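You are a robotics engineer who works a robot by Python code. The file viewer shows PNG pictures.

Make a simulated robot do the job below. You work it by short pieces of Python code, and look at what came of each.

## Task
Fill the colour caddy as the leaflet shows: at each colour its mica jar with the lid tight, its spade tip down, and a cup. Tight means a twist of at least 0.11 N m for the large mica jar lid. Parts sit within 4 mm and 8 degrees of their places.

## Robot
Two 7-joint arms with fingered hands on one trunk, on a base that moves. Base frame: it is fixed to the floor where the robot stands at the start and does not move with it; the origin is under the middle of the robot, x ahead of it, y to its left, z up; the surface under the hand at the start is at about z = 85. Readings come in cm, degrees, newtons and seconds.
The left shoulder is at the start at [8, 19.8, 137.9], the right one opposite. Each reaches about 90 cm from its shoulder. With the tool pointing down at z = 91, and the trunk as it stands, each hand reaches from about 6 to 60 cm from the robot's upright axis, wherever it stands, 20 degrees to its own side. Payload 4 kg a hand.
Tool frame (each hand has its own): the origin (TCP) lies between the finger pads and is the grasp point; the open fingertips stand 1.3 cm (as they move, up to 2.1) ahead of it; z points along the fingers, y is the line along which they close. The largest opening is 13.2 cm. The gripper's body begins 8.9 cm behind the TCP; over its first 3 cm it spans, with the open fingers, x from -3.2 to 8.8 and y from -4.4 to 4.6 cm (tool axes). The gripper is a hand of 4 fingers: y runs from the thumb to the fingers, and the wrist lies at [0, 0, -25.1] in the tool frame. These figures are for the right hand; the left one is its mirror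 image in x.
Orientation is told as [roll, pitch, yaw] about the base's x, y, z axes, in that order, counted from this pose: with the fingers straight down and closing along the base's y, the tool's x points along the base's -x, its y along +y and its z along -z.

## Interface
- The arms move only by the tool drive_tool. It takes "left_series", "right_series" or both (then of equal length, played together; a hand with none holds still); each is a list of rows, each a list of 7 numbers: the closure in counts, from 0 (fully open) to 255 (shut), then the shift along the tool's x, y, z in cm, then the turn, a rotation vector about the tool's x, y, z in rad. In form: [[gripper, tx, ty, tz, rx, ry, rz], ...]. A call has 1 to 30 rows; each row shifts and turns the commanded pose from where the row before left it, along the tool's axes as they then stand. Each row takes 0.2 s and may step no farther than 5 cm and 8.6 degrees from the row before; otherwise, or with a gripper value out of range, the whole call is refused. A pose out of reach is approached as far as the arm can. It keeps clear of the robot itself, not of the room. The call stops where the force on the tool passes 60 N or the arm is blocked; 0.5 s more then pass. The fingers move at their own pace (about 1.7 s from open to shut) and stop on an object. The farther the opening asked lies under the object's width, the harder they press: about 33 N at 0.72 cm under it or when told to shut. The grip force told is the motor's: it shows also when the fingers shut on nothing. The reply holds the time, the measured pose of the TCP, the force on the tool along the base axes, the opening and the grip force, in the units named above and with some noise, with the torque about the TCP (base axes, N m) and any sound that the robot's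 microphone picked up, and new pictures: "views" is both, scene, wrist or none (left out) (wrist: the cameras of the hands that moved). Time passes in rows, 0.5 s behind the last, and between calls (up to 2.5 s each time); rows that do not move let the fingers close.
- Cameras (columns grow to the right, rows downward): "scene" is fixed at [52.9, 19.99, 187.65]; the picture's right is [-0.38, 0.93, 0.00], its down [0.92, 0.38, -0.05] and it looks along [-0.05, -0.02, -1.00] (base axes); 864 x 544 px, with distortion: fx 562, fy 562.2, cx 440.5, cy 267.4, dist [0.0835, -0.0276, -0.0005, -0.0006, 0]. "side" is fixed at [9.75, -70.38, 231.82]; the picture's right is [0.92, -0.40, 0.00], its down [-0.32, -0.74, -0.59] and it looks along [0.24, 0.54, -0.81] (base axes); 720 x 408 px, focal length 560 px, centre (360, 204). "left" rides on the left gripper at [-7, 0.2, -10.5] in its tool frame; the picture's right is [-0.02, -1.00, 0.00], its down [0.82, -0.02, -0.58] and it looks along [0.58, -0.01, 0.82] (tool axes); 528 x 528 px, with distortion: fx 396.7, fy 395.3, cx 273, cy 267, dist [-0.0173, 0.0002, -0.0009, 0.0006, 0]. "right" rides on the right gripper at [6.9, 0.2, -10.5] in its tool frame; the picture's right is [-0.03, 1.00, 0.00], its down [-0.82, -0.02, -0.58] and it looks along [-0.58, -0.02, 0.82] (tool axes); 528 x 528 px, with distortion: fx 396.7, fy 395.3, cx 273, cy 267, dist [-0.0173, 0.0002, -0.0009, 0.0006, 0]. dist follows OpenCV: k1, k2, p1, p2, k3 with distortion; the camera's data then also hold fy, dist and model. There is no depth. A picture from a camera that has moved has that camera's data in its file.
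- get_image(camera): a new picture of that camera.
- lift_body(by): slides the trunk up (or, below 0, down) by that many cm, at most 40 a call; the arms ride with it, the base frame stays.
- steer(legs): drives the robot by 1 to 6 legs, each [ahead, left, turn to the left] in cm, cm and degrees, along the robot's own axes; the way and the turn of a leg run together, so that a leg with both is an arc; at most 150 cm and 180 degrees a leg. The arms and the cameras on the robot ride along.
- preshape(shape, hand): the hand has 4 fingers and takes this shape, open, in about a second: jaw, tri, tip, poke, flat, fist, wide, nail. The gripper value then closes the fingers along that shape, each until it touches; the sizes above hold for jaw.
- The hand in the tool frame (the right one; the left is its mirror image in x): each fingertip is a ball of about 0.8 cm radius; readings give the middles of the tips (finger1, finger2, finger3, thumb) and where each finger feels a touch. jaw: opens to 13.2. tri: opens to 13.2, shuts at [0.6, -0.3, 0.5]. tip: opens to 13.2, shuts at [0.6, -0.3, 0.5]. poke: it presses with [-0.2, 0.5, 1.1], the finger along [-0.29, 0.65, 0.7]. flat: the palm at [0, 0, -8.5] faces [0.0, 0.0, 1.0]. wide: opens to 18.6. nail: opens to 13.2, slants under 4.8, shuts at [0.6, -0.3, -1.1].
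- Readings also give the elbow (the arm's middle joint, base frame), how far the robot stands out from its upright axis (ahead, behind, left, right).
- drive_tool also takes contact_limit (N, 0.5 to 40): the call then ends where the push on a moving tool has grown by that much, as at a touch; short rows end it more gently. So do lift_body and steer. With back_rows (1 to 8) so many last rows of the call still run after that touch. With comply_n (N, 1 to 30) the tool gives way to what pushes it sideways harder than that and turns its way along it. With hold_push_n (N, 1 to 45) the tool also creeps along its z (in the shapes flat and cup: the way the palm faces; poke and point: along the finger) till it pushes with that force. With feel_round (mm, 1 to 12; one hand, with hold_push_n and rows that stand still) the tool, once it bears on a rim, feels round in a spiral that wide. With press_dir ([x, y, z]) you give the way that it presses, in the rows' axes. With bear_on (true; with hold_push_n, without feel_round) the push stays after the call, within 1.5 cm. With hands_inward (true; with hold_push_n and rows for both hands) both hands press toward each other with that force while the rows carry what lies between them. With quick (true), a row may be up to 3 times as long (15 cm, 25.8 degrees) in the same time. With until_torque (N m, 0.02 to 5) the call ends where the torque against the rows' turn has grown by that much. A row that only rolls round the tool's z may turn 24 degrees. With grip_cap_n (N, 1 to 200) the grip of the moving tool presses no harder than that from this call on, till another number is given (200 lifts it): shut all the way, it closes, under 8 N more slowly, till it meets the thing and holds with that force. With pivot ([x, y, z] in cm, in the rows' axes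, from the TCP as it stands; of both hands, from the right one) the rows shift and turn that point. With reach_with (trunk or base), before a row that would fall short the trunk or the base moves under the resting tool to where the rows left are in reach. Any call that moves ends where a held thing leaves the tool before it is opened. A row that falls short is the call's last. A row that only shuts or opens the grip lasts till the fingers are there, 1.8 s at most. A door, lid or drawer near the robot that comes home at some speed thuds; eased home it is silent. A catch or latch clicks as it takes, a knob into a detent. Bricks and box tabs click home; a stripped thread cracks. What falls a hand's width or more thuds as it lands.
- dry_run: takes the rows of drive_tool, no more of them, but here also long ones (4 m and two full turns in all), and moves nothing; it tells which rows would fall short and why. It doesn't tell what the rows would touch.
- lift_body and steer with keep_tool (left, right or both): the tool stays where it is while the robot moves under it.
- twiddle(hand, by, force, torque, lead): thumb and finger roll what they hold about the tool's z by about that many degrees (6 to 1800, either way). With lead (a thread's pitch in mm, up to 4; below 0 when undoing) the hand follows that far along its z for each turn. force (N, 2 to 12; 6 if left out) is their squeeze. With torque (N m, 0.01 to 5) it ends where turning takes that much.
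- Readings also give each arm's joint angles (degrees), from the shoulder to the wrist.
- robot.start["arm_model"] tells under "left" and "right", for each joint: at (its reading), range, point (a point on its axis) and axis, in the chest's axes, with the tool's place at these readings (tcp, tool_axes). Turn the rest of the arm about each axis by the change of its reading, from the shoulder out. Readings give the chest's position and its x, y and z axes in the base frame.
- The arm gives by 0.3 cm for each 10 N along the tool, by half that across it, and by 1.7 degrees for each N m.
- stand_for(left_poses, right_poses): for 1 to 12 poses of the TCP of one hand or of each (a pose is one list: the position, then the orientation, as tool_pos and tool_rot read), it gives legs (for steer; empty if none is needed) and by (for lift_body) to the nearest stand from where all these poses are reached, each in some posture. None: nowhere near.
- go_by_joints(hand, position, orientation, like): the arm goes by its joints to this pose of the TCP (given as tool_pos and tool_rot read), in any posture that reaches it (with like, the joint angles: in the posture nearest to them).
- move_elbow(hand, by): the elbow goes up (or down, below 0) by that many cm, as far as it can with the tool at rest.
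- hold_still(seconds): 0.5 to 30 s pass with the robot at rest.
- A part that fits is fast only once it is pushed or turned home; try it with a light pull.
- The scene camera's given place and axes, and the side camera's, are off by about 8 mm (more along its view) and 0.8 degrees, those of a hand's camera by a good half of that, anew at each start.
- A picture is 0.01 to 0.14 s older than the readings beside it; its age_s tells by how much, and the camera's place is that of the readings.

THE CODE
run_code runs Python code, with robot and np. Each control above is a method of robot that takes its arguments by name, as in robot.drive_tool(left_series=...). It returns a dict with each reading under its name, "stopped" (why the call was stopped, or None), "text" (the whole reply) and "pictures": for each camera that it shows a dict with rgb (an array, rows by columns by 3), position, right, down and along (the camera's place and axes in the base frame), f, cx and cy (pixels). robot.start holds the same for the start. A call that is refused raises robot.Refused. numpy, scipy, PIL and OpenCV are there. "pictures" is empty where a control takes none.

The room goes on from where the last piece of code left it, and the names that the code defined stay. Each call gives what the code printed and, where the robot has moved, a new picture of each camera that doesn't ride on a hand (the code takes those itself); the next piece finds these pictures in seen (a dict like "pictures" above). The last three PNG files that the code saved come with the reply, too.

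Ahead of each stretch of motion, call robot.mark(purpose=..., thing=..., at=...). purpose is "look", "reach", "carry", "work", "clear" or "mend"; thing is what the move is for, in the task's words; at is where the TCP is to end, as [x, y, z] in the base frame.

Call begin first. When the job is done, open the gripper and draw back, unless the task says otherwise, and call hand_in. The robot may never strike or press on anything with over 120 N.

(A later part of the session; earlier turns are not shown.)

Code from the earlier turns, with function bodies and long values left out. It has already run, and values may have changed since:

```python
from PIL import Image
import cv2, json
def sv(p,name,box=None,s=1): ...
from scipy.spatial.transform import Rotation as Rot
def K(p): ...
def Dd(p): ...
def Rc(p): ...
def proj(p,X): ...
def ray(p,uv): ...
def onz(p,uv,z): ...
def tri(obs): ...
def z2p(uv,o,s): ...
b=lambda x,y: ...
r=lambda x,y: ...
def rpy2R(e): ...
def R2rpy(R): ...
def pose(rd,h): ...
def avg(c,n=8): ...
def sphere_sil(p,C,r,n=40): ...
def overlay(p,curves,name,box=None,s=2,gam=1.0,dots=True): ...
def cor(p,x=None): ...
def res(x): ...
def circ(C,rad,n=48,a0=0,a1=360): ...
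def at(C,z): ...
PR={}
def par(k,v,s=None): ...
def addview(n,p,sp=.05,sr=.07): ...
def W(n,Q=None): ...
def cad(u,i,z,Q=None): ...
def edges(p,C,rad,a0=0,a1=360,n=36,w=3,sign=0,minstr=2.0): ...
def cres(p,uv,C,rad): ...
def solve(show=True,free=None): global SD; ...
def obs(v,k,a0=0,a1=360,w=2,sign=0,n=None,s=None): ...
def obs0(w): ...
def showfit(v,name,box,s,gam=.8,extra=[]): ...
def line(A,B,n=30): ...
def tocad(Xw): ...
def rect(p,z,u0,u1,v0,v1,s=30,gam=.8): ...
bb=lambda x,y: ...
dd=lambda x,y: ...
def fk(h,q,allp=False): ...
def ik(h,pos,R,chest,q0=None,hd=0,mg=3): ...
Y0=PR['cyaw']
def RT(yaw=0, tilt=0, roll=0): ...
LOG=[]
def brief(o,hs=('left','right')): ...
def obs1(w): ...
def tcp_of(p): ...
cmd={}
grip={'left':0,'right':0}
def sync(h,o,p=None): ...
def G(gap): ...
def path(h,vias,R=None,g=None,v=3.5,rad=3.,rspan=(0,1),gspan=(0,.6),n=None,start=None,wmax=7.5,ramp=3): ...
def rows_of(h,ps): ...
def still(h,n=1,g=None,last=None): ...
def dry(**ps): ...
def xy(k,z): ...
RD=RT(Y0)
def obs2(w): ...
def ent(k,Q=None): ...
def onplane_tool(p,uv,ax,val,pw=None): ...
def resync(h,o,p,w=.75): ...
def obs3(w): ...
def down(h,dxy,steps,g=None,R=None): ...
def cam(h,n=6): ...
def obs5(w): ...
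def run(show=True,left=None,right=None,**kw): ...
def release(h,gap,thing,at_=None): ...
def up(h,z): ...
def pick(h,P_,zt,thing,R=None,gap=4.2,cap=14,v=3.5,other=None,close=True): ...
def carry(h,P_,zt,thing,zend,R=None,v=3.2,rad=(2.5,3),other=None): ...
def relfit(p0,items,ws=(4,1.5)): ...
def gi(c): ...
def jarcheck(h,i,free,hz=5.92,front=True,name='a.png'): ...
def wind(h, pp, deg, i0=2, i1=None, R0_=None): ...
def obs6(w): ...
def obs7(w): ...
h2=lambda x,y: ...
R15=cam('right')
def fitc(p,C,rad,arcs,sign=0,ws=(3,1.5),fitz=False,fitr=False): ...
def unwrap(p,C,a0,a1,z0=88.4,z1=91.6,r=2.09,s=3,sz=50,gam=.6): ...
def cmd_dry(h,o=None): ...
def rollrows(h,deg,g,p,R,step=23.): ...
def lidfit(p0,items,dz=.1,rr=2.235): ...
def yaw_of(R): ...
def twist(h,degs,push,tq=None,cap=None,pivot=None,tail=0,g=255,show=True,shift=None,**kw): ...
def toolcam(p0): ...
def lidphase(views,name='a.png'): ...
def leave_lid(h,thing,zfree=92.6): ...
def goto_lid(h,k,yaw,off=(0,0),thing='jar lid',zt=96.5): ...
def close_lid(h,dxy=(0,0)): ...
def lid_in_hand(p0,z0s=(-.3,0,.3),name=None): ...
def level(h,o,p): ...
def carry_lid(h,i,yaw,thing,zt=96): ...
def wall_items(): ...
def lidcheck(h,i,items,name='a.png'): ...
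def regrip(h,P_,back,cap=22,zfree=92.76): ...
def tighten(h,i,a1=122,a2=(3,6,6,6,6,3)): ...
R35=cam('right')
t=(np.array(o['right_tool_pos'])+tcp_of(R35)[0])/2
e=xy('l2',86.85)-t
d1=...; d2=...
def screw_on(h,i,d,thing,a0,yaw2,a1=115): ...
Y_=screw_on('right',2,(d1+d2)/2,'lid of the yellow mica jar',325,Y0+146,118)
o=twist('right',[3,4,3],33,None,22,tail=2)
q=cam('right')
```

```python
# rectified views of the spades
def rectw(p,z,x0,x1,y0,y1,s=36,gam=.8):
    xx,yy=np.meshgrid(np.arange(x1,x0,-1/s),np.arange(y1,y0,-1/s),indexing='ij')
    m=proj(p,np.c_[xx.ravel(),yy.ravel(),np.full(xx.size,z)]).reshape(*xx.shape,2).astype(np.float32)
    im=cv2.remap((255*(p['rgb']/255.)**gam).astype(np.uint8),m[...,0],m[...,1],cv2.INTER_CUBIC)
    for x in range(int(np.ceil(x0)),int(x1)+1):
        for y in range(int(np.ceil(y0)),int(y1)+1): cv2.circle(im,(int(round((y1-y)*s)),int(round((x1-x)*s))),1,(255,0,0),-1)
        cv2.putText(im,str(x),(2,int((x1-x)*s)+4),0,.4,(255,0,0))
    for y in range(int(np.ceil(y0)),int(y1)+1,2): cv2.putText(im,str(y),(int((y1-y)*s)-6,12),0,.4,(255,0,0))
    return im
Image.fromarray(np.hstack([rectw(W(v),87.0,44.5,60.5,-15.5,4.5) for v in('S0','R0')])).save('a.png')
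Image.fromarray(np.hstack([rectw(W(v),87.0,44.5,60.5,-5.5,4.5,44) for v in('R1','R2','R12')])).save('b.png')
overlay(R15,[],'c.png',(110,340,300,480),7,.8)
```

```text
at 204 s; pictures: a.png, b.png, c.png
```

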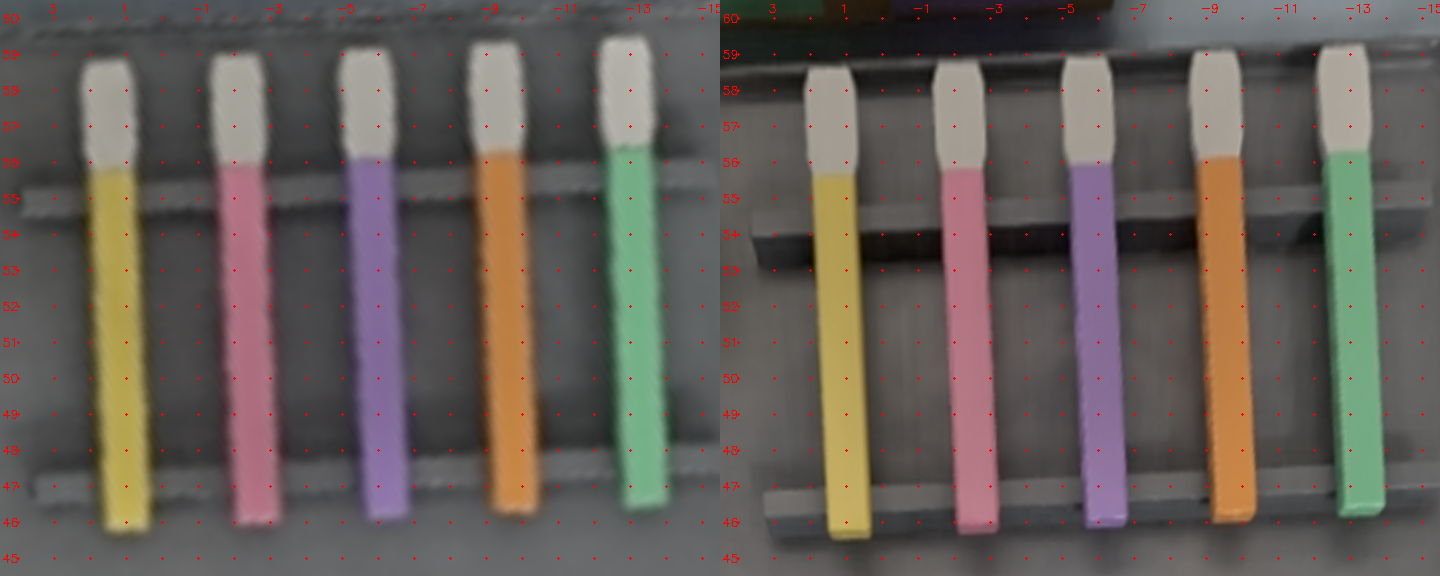

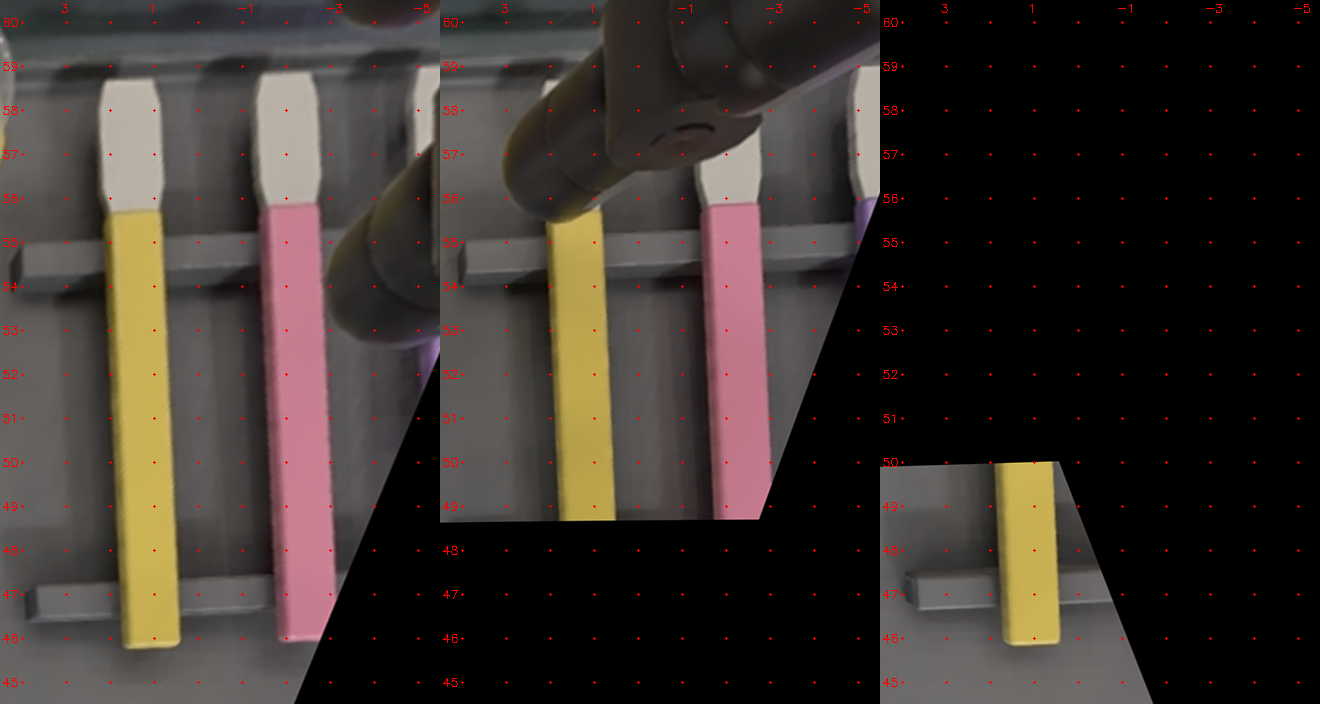

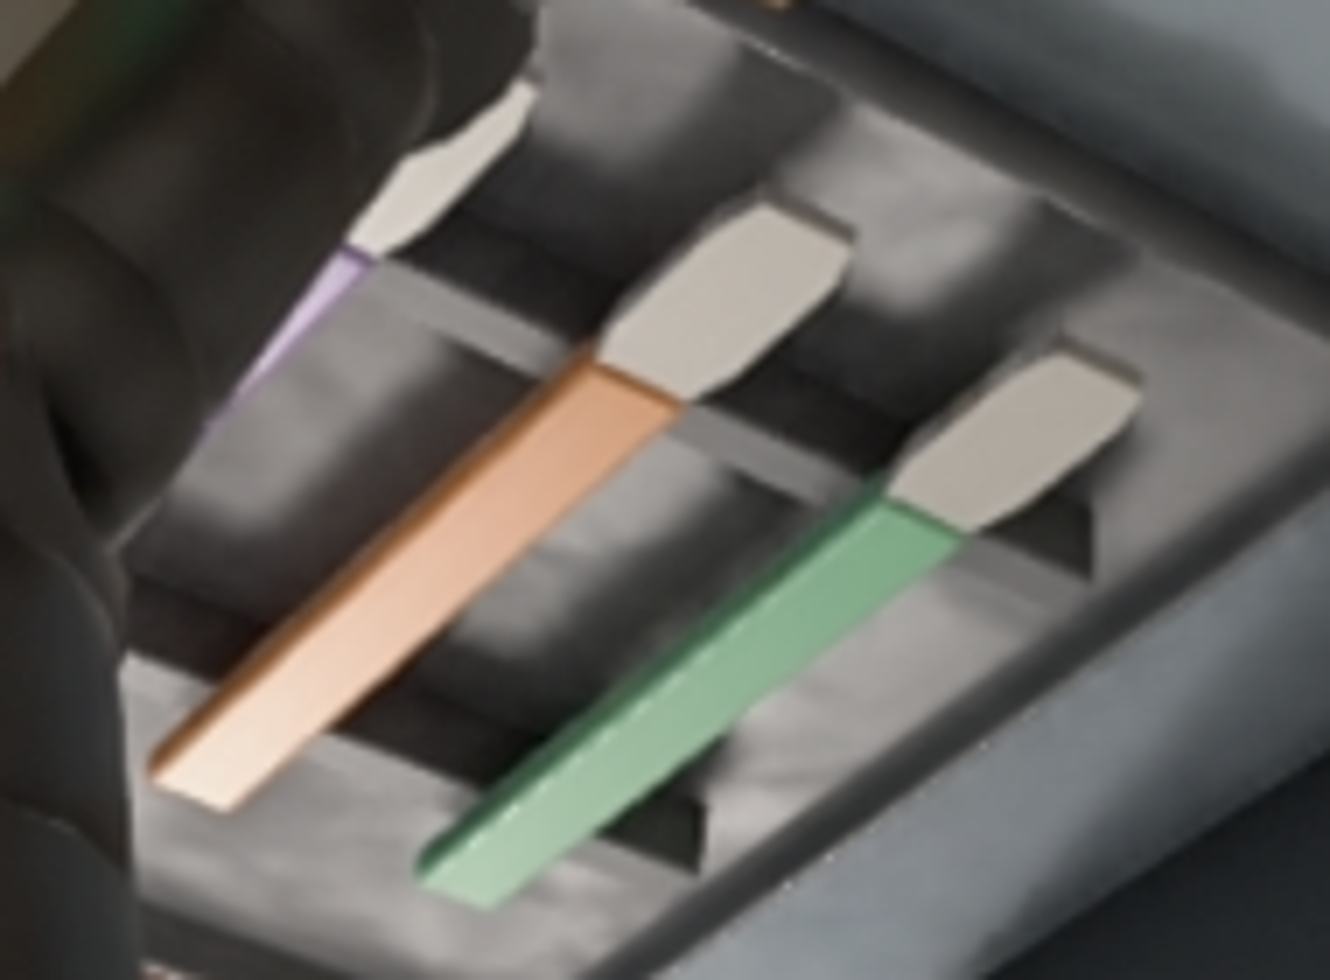

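```python
YS=2.55
ds_=np.array([np.cos(np.radians(YS)),np.sin(np.radians(YS)),0]); ns_=np.array([-ds_[1],ds_[0],0])
SP={k:np.array([45.8,0.97,86.7])-ns_*3.6*j for j,k in enumerate(['yellow','pink','purple','orange','green'])}
SLOT={'purple':0,'green':1,'yellow':2,'orange':3,'pink':4}
PIN=np.array([1.8,0,.5])
def pickpose(k,a,s=2.9,dz=0): R=RT(YS,a); return SP[k]+ds_*s+[0,0,dz]-R@PIN,R
def placepose(k,a,ztip,L=10.1): R=RT(Y0,90-a,180); return cad(4.5,SLOT[k],ztip+L)-R@PIN,R
ch=np.array([12.1,13.05,137.7]); q0=LOG[-1]['right_joint angles']
for a in(45,40,35):
    print('tilt',a)
    for k in SP:
        r_=[ik('right',*pp_,ch,q0,mg=1) for pp_ in(pickpose(k,a),pickpose(k,a,dz=7))]
        q1=np.array(r_[0][0]); 
        print(k,[(q.round(0).tolist(),round(e,1),el.round(0).tolist()) for q,e,el in r_])
for k in SP:
    for q7 in(-100,160):
        q,e,el=ik('right',*placepose(k,45,91.8),ch,[-20,0,30,90,140,90,q7],mg=1); print(k,q.round(0),round(e,1),el.round(0))
def dry_long(h,poses,g=None):
    r_=robot.dry_run(**{h+'_series':rows_of(h,[(grip[h] if g is None else g,p,R) for p,R in poses])}); return r_['text'].split('\n')[0:-1]
for a in(45,40,35):
    for k in('yellow','purple','orange','green'):
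        print(a,k,dry_long('right',[(up('right',97),cmd['right'][1]),pickpose(k,a,dz=7),pickpose(k,a)]))
```

```text
tilt 45
yellow [([-31.0, -42.0, 12.0, 122.0, 138.0, 62.0, 110.0], np.float64(0.0), [6.0, -15.0, 109.0]), ([-31.0, -45.0, 17.0, 132.0, 137.0, 76.0, 100.0], np.float64(0.0), [6.0, -15.0, 109.0])]
pink [([-16.0, -45.0, 11.0, 123.0, 152.0, 54.0, 95.0], np.float64(0.0), [3.0, -12.0, 110.0]), ([-16.0, -47.0, 16.0, 134.0, 150.0, 69.0, 87.0], np.float64(0.0), [3.0, -12.0, 110.0])]
purple [([-3.0, -33.0, -12.0, 136.0, 163.0, 54.0, 78.0], np.float64(0.5), [2.0, -8.0, 109.0]), ([0.0, -35.0, -6.0, 146.0, 163.0, 70.0, 68.0], np.float64(0.0), [2.0, -7.0, 109.0])]
orange [([3.0, -31.0, -12.0, 136.0, 163.0, 57.0, 72.0], np.float64(2.0), [2.0, -6.0, 109.0]), ([7.0, -33.0, -6.0, 146.0, 163.0, 75.0, 60.0], np.float64(1.4), [3.0, -5.0, 108.0])]
green [([10.0, -33.0, -4.0, 133.0, 163.0, 64.0, 63.0], np.float64(3.4), [4.0, -4.0, 108.0]), ([16.0, -29.0, -6.0, 146.0, 163.0, 84.0, 50.0], np.float64(2.6), [6.0, -3.0, 107.0])]
tilt 40
yellow [([-28.0, -41.0, 15.0, 121.0, 142.0, 70.0, 100.0], np.float64(0.0), [6.0, -14.0, 108.0]), ([-28.0, -44.0, 21.0, 130.0, 139.0, 85.0, 91.0], np.float64(0.0), [7.0, -14.0, 109.0])]
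pink [([-15.0, -43.0, 14.0, 123.0, 153.0, 64.0, 87.0], np.float64(0.0), [4.0, -11.0, 109.0]), ([-15.0, -45.0, 20.0, 132.0, 149.0, 80.0, 80.0], np.float64(0.0), [4.0, -11.0, 109.0])]
purple [([-1.0, -29.0, -12.0, 137.0, 163.0, 65.0, 70.0], np.float64(0.1), [3.0, -7.0, 108.0]), ([-0.0, -46.0, 20.0, 133.0, 160.0, 78.0, 65.0], np.float64(0.0), [4.0, -7.0, 109.0])]
orange [([6.0, -28.0, -12.0, 137.0, 163.0, 69.0, 63.0], np.float64(1.4), [4.0, -5.0, 108.0]), ([11.0, -30.0, -6.0, 146.0, 163.0, 86.0, 52.0], np.float64(0.5), [5.0, -4.0, 107.0])]
green [([14.0, -27.0, -6.0, 135.0, 163.0, 78.0, 53.0], np.float64(2.7), [6.0, -3.0, 107.0]), ([20.0, -25.0, -7.0, 146.0, 163.0, 95.0, 41.0], np.float64(1.4), [8.0, -2.0, 106.0])]
tilt 35
yellow [([-25.0, -40.0, 18.0, 120.0, 144.0, 78.0, 92.0], np.float64(0.0), [8.0, -13.0, 108.0]), ([-25.0, -42.0, 25.0, 128.0, 139.0, 94.0, 83.0], np.float64(0.0), [9.0, -12.0, 108.0])]
pink [([-13.0, -41.0, 17.0, 121.0, 152.0, 74.0, 81.0], np.float64(0.0), [6.0, -10.0, 108.0]), ([-13.0, -43.0, 24.0, 130.0, 147.0, 91.0, 73.0], np.float64(0.0), [7.0, -10.0, 108.0])]
purple [([-0.0, -42.0, 18.0, 122.0, 161.0, 73.0, 67.0], np.float64(0.0), [5.0, -7.0, 108.0]), ([-0.0, -44.0, 24.0, 130.0, 155.0, 90.0, 61.0], np.float64(0.0), [6.0, -7.0, 109.0])]
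orange [([9.0, -24.0, -12.0, 137.0, 163.0, 80.0, 55.0], np.float64(0.6), [6.0, -4.0, 107.0]), ([12.0, -43.0, 25.0, 129.0, 162.0, 91.0, 49.0], np.float64(0.0), [7.0, -4.0, 108.0])]
green [([18.0, -26.0, -3.0, 133.0, 163.0, 87.0, 45.0], np.float64(1.6), [8.0, -3.0, 106.0]), ([23.0, -21.0, -9.0, 146.0, 163.0, 101.0, 35.0], np.float64(0.1), [10.0, -2.0, 106.0])]
yellow [-26.   2.  28.  87. 136.  90. -94.] 0.0 [ 31.  -1. 108.]
yellow [-19.  36. -16. 126.  98. 163. 171.] 18.7 [ 38.  -0. 110.]
pink [-42.  17.  23.  71. 126.  90. -78.] 0.0 [ 34.   6. 111.]
pink [-34.  42. -16. 120.  90. 163. 171.] 23.4 [ 38.   5. 112.]
purple [  -6.   -5.   30.   94.  152.   88. -113.] 0.0 [ 29.  -6. 107.]
purple [ -1.  34. -16. 127. 109. 163. 171.] 14.9 [ 38.  -6. 109.]
orange [-35.   8.  26.  80. 130.  90. -86.] 0.0 [ 32.   2. 109.]
orange [-27.  39. -16. 124.  93. 163. 171.] 20.9 [ 38.   2. 111.]
green [ -17.   -3.   29.   92.  144.   88. -103.] 0.0 [ 29.  -4. 108.]
green [-10.  34. -16. 128. 103. 163. 171.] 16.7 [ 38.  -3. 109.]
45 yellow ['every row is in reach']
45 purple ['right hand would fall short: row 3 (row 3: joint 4, 5 at its end (1 is at the shoulder); short by 4.8 cm and 1.0 degrees; another posture of the arm reaches the last pose; with reach_with the robot looks for a place from which the rows are in reach)']
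45 orange ['right hand would fall short: row 2, 3 (row 2: joint 5 at its end (1 is at the shoulder); short by 2.6 cm and 4.0 degrees; the last pose is in reach with the trunk moved by -30.0 cm; with reach_with the robot looks for a place from which the rows are in reach)']
45 green ["right hand would fall short: row 2, 3 (row 2: the arm would meet the robot's body; short by 5.9 cm and 9.0 degrees; the last pose is in reach with the trunk moved by -20.0 cm; with reach_with the robot looks for a place from which the rows are in reach)"]
40 yellow ['every row is in reach']
40 purple ['every row is in reach']
40 orange ["right hand would fall short: row 2, 3 (row 2: the arm would meet the robot's body; short by 2.3 cm and 3.0 degrees; the last pose is in reach with the trunk moved by -20.0 cm; with reach_with the robot looks for a place from which the rows are in reach)"]
40 green ["right hand would fall short: row 2, 3 (row 2: the arm would meet the robot's body; short by 3.7 cm and 5.0 degrees; the last pose is in reach with the trunk moved by -15.0 cm; with reach_with the robot looks for a place from which the rows are in reach)"]
35 yellow ['every row is in reach']
35 purple ['every row is in reach']
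35 orange ["right hand would fall short: row 2, 3 (row 2: the arm would meet the robot's body; short by 2.0 cm and 2.0 degrees; the last pose is in reach with the trunk moved by -15.0 cm; with reach_with the robot looks for a place from which the rows are in reach)"]
35 green ['right hand would fall short: row 2, 3 (row 2: joint 5 at its end (1 is at the shoulder); short by 0.4 cm and 1.0 degrees; the last pose is in reach with the trunk moved by -10.0 cm; with reach_with the robot looks for a place from which the rows are in reach)']
at 204 s; pictures: scene, side
```

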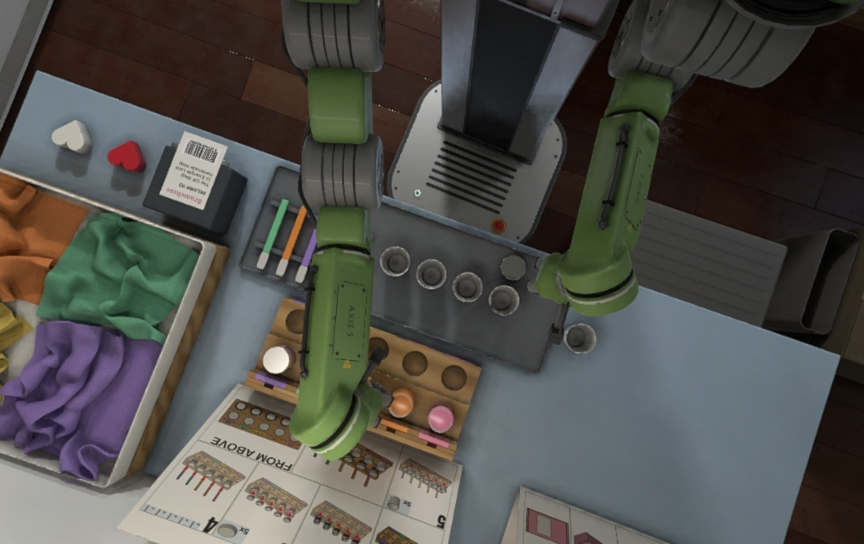

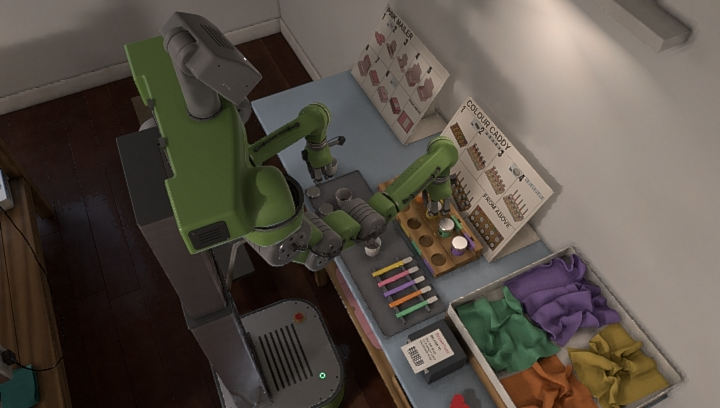

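```python
ch2=ch+[-5,-9,0]
for k in SP:
    print(k,[(q.round(0).tolist(),round(float(e),1)) for q,e,el in(ik('right',*pickpose(k,45),ch2,q0,mg=1),ik('right',*pickpose(k,45,dz=7),ch2,q0,mg=1),ik('right',*placepose(k,45,93.5),ch2,[-20,0,30,90,140,90,-100],mg=1),ik('right',*placepose(k,45,87),ch2,[-20,0,30,90,140,90,-100],mg=1))])
print([round(float(ik('right',cad(PR['df'],i,90),RD,ch2,q0)[1]),1) for i in range(5)],[round(float(ik('right',xy(f'c{i}',90),RD,ch2,q0)[1]),1) for i in range(5)])
o=leave_lid('right','lid of the yellow mica jar')
Pw,Rw=pickpose('green',45,dz=7); Pw=Pw+[5,9,0]
robot.mark(purpose='reach',thing='green spade',at=list(Pw))
pp=path('right',[up('right',97),Pw],Rw,G(2.0),v=3.5,rad=3,rspan=(.2,1),gspan=(.2,.8),ramp=3)
dry(right=pp); o=run(right=pp)
R40=cam('right'); sv(R40,'a.png',s=1.5)
```

```text
yellow [([-44.0, -27.0, 16.0, 109.0, 128.0, 76.0, 115.0], 0.0), ([-44.0, -30.0, 23.0, 116.0, 125.0, 89.0, 103.0], 0.0), ([-33.0, 20.0, 23.0, 69.0, 133.0, 86.0, -86.0], 0.0), ([-33.0, 21.0, 17.0, 65.0, 135.0, 75.0, -77.0], 0.0)]
pink [([-36.0, -31.0, 15.0, 112.0, 134.0, 70.0, 110.0], 0.0), ([-36.0, -33.0, 22.0, 120.0, 131.0, 84.0, 99.0], 0.0), ([-46.0, 45.0, 10.0, 44.0, 126.0, 79.0, -65.0], 0.0), ([-46.0, 49.0, 2.0, 36.0, 127.0, 66.0, -54.0], 0.0)]
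purple [([-27.0, -34.0, 15.0, 114.0, 141.0, 65.0, 103.0], 0.0), ([-27.0, -36.0, 21.0, 123.0, 139.0, 79.0, 93.0], 0.0), ([-17.0, 8.0, 28.0, 81.0, 144.0, 87.0, -102.0], 0.0), ([-17.0, 8.0, 21.0, 78.0, 148.0, 75.0, -96.0], 0.0)]
orange [([-17.0, -36.0, 14.0, 116.0, 151.0, 60.0, 92.0], 0.0), ([-17.0, -38.0, 20.0, 125.0, 148.0, 75.0, 84.0], 0.0), ([-40.0, 30.0, 18.0, 59.0, 129.0, 84.0, -77.0], 0.0), ([-40.0, 32.0, 12.0, 54.0, 131.0, 73.0, -67.0], 0.0)]
green [([-6.0, -37.0, 14.0, 117.0, 162.0, 58.0, 79.0], 0.0), ([-6.0, -39.0, 20.0, 126.0, 157.0, 73.0, 73.0], 0.0), ([-26.0, 13.0, 26.0, 76.0, 138.0, 87.0, -94.0], 0.0), ([-26.0, 13.0, 19.0, 73.0, 141.0, 76.0, -87.0], 0.0)]
[0.0, 0.0, 0.0, 0.0, 3.3] [0.0, 0.0, 0.0, 0.0, 6.5]
every row is in reach
right fingertips at the last pose, as now bent (base frame): [[54.2, -1.2, 93.6], [56.8, -1.0, 96.1], [57.1, -7.3, 96.1], [54.5, -7.4, 93.6]]
right rows 10 err [ 0.09 -0.01 -0.12] [-0.12 -0.41  0.31]
t 209.1 stopped None
right pos [55.35, -4.26, 95.21] rot [-0.2, -45.4, 3.0] F [0.4, -0.6, 0.0] T [0.05, 0.03, 0.0] gap 2.02 grip 0.1
   tips [[1.8, 1.78, 0.6], [-1.78, 1.82, 0.57], [-1.78, -1.76, 0.5], [1.87, -1.77, 0.46]] q [-5.5, -39.1, 19.7, 125.9, 157.7, 72.1, 72.9]
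  > right joints allow a turn about the tool's z of: [100.0, -240.0]
right cam tcp [55.32 -4.22 95.12] [ -0.1  -45.37   2.87]
at 209 s; pictures: scene, side, a.png
```

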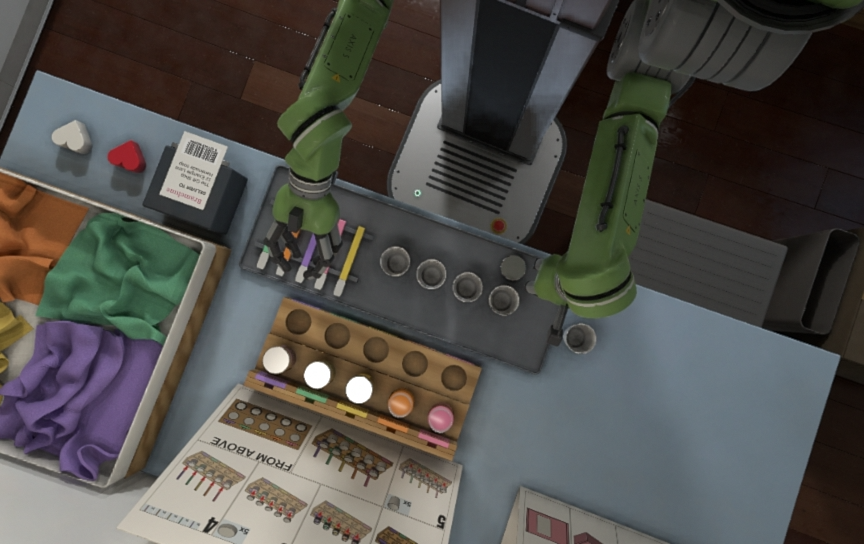

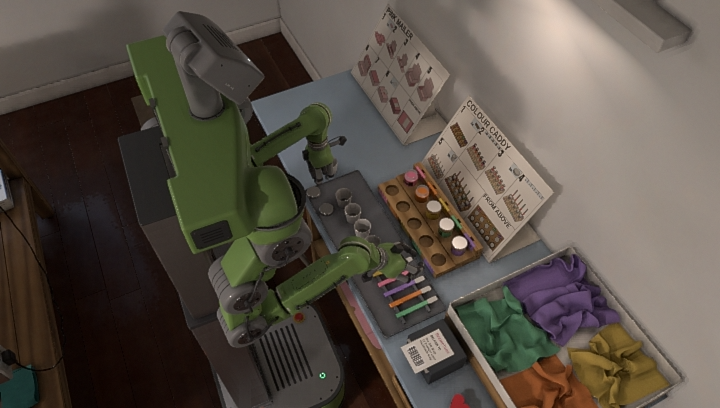

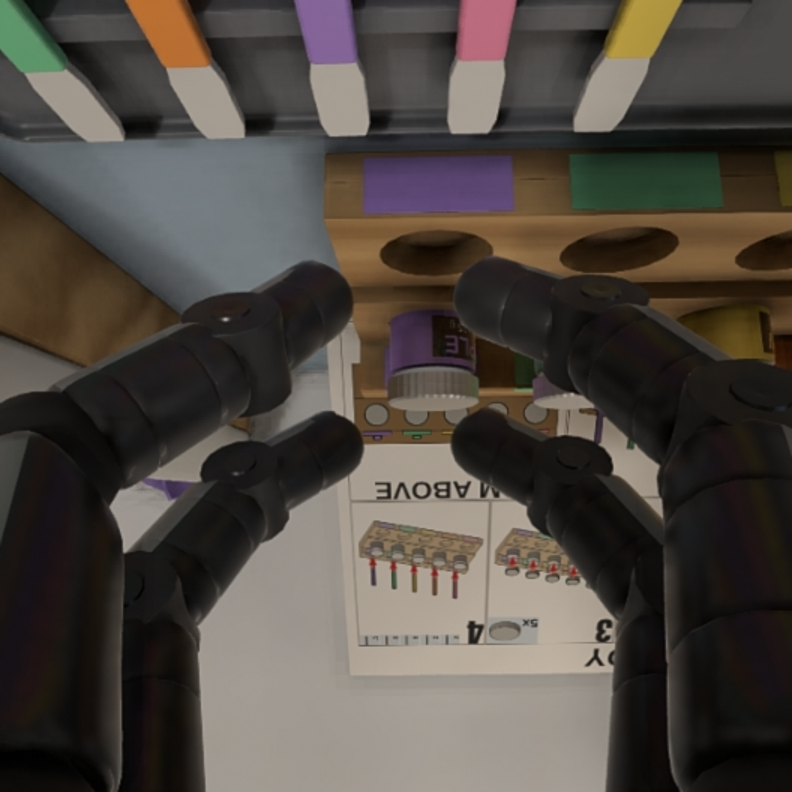

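```python
h='left'; Lc=cam('left'); cmd[h]=(cmd[h][0],Rot.from_matrix([pose(LOG[-1],h)[1],tcp_of(Lc)[1]]).mean().as_matrix()); cmd[h]=(cmd_dry(h),cmd[h][1]); print(cmd[h][0],LOG[-1]['left_tool_pos'])
robot.mark(purpose='reach',thing='lid for the orange mica jar',at=list(xy('l3',86.85)))
pp=path(h,[xy('l3',92.3),xy('l3',87.5)],RD,G(4.6),v=2.2,rad=2.5,gspan=(0,.45))
dry(left=pp); o=run(left=pp)
if 'out of reach' not in o['text']:
    o=run(left=down(h,[0,0],[.15,.12,.1,.1,.1,.1,.1,.1,.1]),contact_limit=2.5)
L6=cam('left'); overlay(W(L6),[circ(*ent(k)) for k in('l4','l3','c3')],'b.png',s=1.5,gam=.7)
```

```text
left cam tcp [43.33 35.25 95.2 ] [0.2  0.07 2.56]
[43.45 35.22 95.11] [43.32, 35.16, 95.21]
every row is in reach
left fingertips at the last pose, as now bent (base frame): [[44.1, 29.7, 87.0], [40.5, 29.5, 87.0], [40.5, 27.7, 87.0], [44.1, 27.9, 87.0]]
left rows 8 err [-0.08 -0.08 -0.04] [ 0.2   0.01 -0.09]
t 211.6 stopped None
left pos [42.2, 28.64, 87.46] rot [0.2, 0.0, 2.5] F [-0.2, -0.2, 0.3] T [-0.01, 0.04, 0.0] gap 4.61 grip 0.1
   tips [[-1.8, 3.1, 0.43], [1.8, 3.12, 0.5], [1.83, -3.11, 0.57], [-1.83, -3.08, 0.44]] q [-10.5, -54.7, 61.8, 91.7, 42.2, -122.5, 145.3]
  > left joints allow a turn about the tool's z of: [330.0, -30.0]
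left rows 9 err [ 0.09 -0.01 -0.  ] [ 0.23  0.01 -0.06]
t 213.9 stopped stopped in row 9 (left hand): the force on the tool changed by as much as was asked; the commanded pose now lies on the row's line, as far along as the tool got
left pos [42.45, 28.62, 86.79] rot [0.2, 0.0, 2.5] F [-0.1, 0.6, 1.7] T [-0.02, 0.02, 0.0] gap 4.59 grip 0.0
   tips [[-1.8, 3.1, 0.43], [1.8, 3.12, 0.5], [1.83, -3.11, 0.57], [-1.83, -3.08, 0.44]] q [-10.5, -54.0, 60.8, 91.0, 41.4, -121.1, 144.4]
  > left_touch: [-, [1.78, 3.11, 1.59], [1.86, -3.15, 1.39], -]
  > left joints allow a turn about the tool's z of: [330.0, -30.0]
  > stopped in row 9 (left hand): the force on the tool changed by as much as was asked; the commanded pose now lies on the row's line, as far along as the tool got
left cam tcp [42.3  28.79 86.79] [ 0.26 -0.    2.57]
at 214 s; pictures: scene, side, b.png
```

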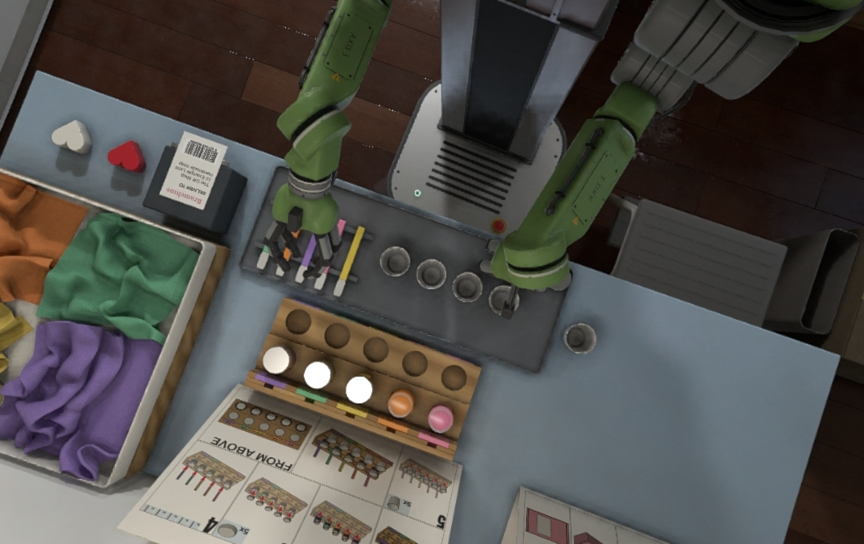

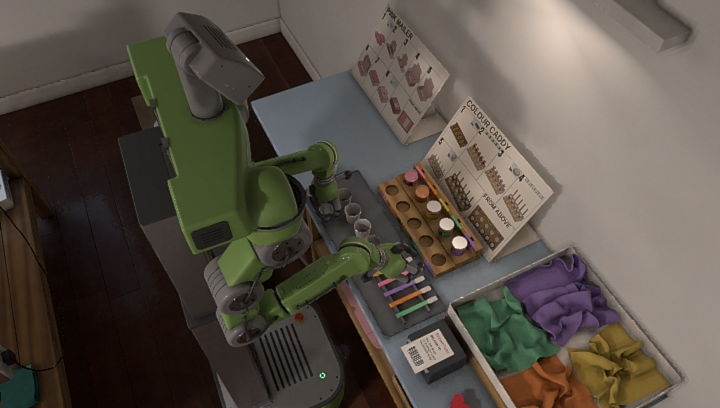

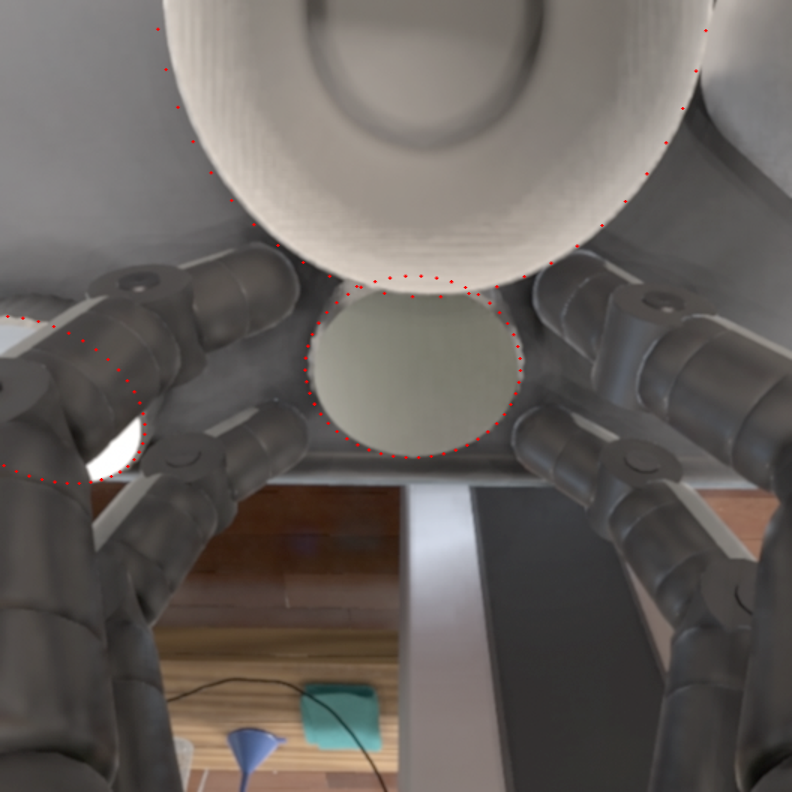

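```python
def carry_lid_left(i,thing):
    h='left'; robot.mark(purpose='carry',thing=thing,at=list(cad(0,i,93.0)))
    pp=path(h,[up(h,92.9),cad(-6,i,96.2),cad(0,i,96),cad(0,i,94.3)],RD,v=3.2,rad=[1.5,3,1.5],ramp=4)
    txt=robot.dry_run(left_series=rows_of(h,pp))['text']; print(txt)
    if 'every row' in txt: return run(left=pp)
o=close_lid('left')
if o['left_finger_gap']>2 and o['left_finger_force']>5:
    o=carry_lid_left(3,'lid of the orange mica jar')
    if o: d1,d2,L7=lidcheck('left',3,[('b3',-50,50,1),('f4',190,270,1),('f2',90,150,1),('f3',160,200,1),('c1',110,250,-1),('c2',110,250,-1)])
```

```text
left rows 2 err [ 0.15 -0.11 -0.06] [ 0.2   0.01 -0.09]
t 215.4 stopped None
left pos [42.43, 28.61, 86.75] rot [0.2, 0.0, 2.5] F [-0.1, -0.1, -0.4] T [0.03, -0.01, -0.01] gap 2.75 grip 11.6
   tips [[-1.75, 1.95, 0.44], [1.75, 2.08, 0.51], [1.84, -2.0, 0.38], [-1.96, -1.94, 0.39]] q [-10.5, -53.9, 60.8, 90.9, 41.3, -121.0, 144.4]
  > left_touch: [[-1.38, 1.62, 0.28], [1.37, 1.7, 0.3], [1.4, -1.53, 0.28], [-1.5, -1.41, 0.31]]
  > left joints allow a turn about the tool's z of: [330.0, -30.0]
every row is in reach
left fingertips at the last pose, as now bent (base frame): [[72.7, 21.4, 94.0], [69.1, 21.3, 93.9], [69.3, 17.2, 94.0], [73.0, 17.5, 94.0]]
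left rows 15 err [ 0.02 -0.02  0.09] [0.1  0.   0.01]
t 219.5 stopped None
left pos [71.03, 19.28, 94.39] rot [0.1, 0.0, 2.6] F [-0.7, 0.4, 0.1] T [-0.05, -0.01, -0.01] gap 2.61 grip 11.9
   tips [[-1.77, 1.88, 0.41], [1.77, 2.0, 0.44], [1.8, -1.95, 0.34], [-1.9, -1.78, 0.38]] q [-14.8, 17.6, 49.3, 32.3, 42.6, -123.0, 150.0]
  > left_touch: [[-1.52, 1.63, 0.35], [1.48, 1.62, 0.33], [1.5, -1.48, 0.2], [-1.44, -1.36, 0.35]]
  > left joints allow a turn about the tool's z of: [330.0, -20.0]
left cam tcp [71.09 19.36 94.26] [0.11 0.05 2.59]
view shift [-0.04  0.15 -0.1   0.13 -0.03  0.09] med 0.1 n 54
lid edge from TCP (base axes) [-0.07 -0.06 -0.08] 0.24
tcp [71.02 19.39 94.43] lid [70.95 19.33 94.35] neck [71.01 19.3  91.55] 9 lid to hole axis [ 0.06 -0.04] to neck [ 0.06 -0.04]
at 220 s; pictures: scene, side, a.png
```

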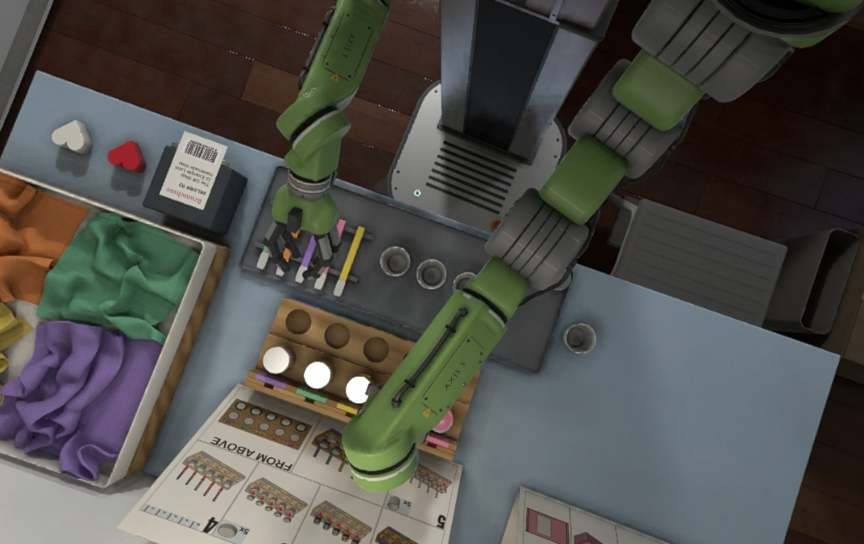

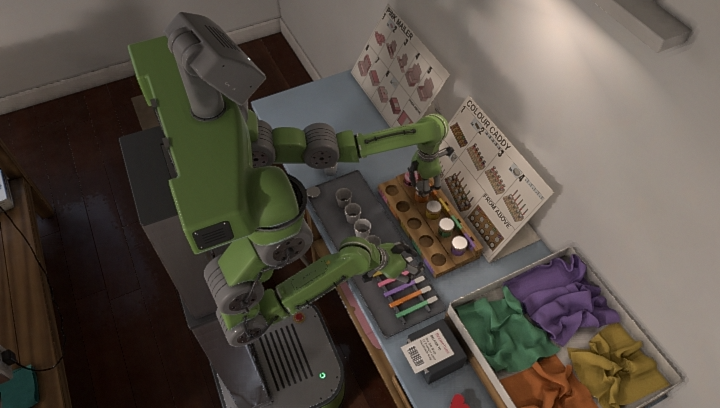

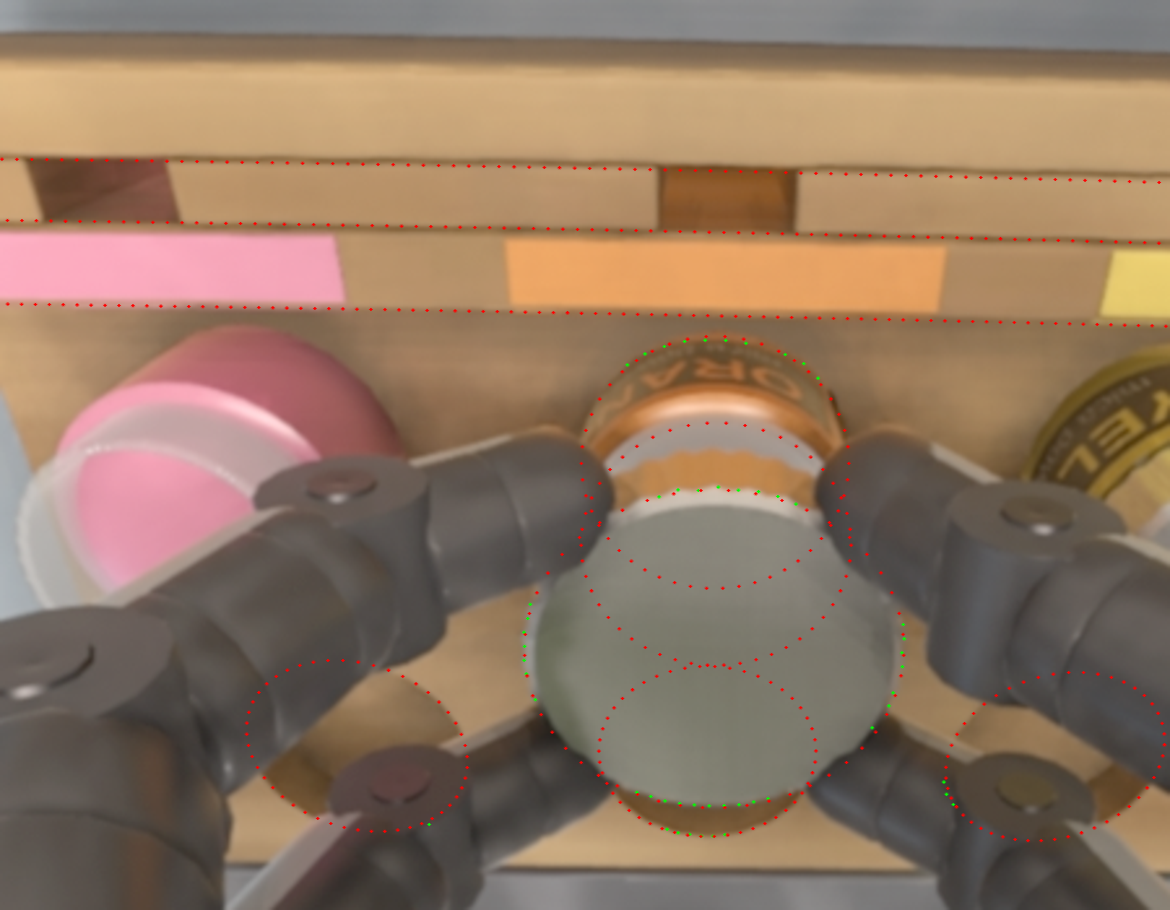

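```python
def tighten(h,i,a1=122,a2=(3,6,6,6,6,6,5,2)):
    n=int(np.ceil(a1/13)); o=twist(h,[0,0]+[a1/n]*n,12,None,22,[-.05 if h=='right' else .05,0,0]); A_=cam(h)
    o=twist(h,[0]*4+list(a2),32,None,22,tail=2); B_=cam(h)
    return o,A_,B_
O_=screw_on('left',3,np.array([.04,-.03]),'lid of the orange mica jar',320,Y0-20,125)
```

```text
left rows 11 err [-0.02  0.03  0.  ] [0.03 0.02 0.  ]
t 222.2 stopped stopped in row 11 (left hand): the force on the tool changed by as much as was asked; the commanded pose now lies on the row's line, as far along as the tool got
left pos [71.05, 19.33, 93.08] rot [0.1, 0.0, 2.6] F [-0.4, 0.6, -0.5] T [-0.01, -0.03, 0.03] gap 2.61 grip 12.5
   tips [[-1.77, 1.88, 0.41], [1.77, 2.0, 0.44], [1.8, -1.95, 0.34], [-1.9, -1.78, 0.38]] q [-14.9, 17.9, 47.5, 32.2, 41.2, -120.7, 148.7]
  > left_touch: [[-1.51, 1.56, 0.35], [1.54, 1.67, 0.39], [1.48, -1.52, 0.28], [-1.53, -1.41, 0.3]]
  > left joints allow a turn about the tool's z of: [330.0, -30.0]
  > stopped in row 11 (left hand): the force on the tool changed by as much as was asked; the commanded pose now lies on the row's line, as far along as the tool got
t 228.7 stopped None
left pos [71.16, 19.25, 92.62] rot [-0.4, -0.3, 42.7] F [-0.5, -0.2, 10.2] T [0.02, 0.11, 0.04] gap 2.58 grip 18.0
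   tips [[-1.77, 1.88, 0.41], [1.82, 1.9, 0.45], [1.75, -1.72, 0.37], [-1.89, -1.65, 0.44]] q [-14.8, 27.4, 18.3, 59.2, 48.2, -131.8, -164.4]
  > left_touch: [[-1.52, 1.56, 0.38], [1.57, 1.59, 0.45], [1.5, -1.53, 0.42], [-1.59, -1.34, 0.33]]
  > left joints allow a turn about the tool's z of: [10.0, -350.0]
   mean pose [71.16 19.27 92.66] [-0.43 -0.34 42.68] cmd [71.05 19.31 92.12]
left cam tcp [71.16 19.28 92.7 ] [-0.45 -0.39 42.66]
left rows 21 err [-0.04 -0.11 -0.12] [-0.1   0.03 -0.09]
t 234.8 stopped None
left pos [70.97, 19.19, 92.8] rot [-0.1, 0.0, -17.5] F [0.5, 1.1, -0.7] T [0.0, 0.04, 0.0] gap 2.38 grip 22.5
   tips [[-1.76, 1.95, 0.49], [1.8, 1.98, 0.48], [1.87, -1.96, 0.43], [-1.86, -1.82, 0.52]] q [-14.8, 16.5, 56.8, 20.3, 38.0, -114.6, 125.3]
  > left_mean force: [0.01, -0.01, 0.11]
  > left_touch: [[-1.46, 1.61, 0.38], [1.51, 1.6, 0.39], [1.52, -1.54, 0.36], [-1.5, -1.5, 0.41]]
  > right_mean force: [-0.13, 0.04, -0.08]
  > left joints allow a turn about the tool's z of: [310.0, -50.0]
t 237.8 stopped None
left pos [71.06, 19.21, 92.64] rot [0.2, 0.3, -142.3] F [0.3, -0.4, 11.3] T [-0.03, 0.0, 0.08] gap 2.43 grip 21.9
   tips [[-1.82, 1.87, 0.34], [1.83, 1.86, 0.42], [1.79, -1.8, 0.4], [-1.98, -1.75, 0.46]] q [-14.9, 18.6, 44.9, 34.3, 41.1, -120.6, 3.7]
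  > left_touch: [[-1.48, 1.5, 0.38], [1.45, 1.59, 0.43], [1.5, -1.52, 0.38], [-1.58, -1.4, 0.33]]
  > left joints allow a turn about the tool's z of: [180.0, -170.0]
   mean pose [71.11 19.26 92.66] [   0.19    0.28 -142.25] cmd [70.91 19.26 91.9 ]
left cam tcp [71.15 19.31 92.69] [   0.17    0.25 -142.2 ]
t 240.8 stopped None
left pos [71.2, 19.17, 92.22] rot [0.1, 1.3, 178.0] F [-2.4, 1.2, 31.0] T [0.05, 0.11, 0.19] gap 2.46 grip 21.9
   tips [[-1.79, 1.76, 0.35], [1.85, 1.78, 0.25], [1.79, -1.8, 0.4], [-1.97, -1.7, 0.42]] q [-14.8, 19.9, 40.1, 38.7, 41.1, -120.6, -36.1]
  > left_mean force: [-3.19, 0.48, 31.67]
  > left_touch: [[-1.51, 1.55, 0.27], [1.57, 1.51, 0.32], [1.52, -1.54, 0.38], [-1.69, -1.37, 0.37]]
  > right_mean force: [-0.19, -0.46, 0.06]
  > left joints allow a turn about the tool's z of: [140.0, -210.0]
   mean pose [71.16 19.22 92.22] [  0.04   1.27 177.99] cmd [70.88 19.26 90.41]
left cam tcp [71.13 19.27 92.22] [ -0.02   1.24 177.97]
at 241 s; pictures: scene, side, b.png, a.png
```

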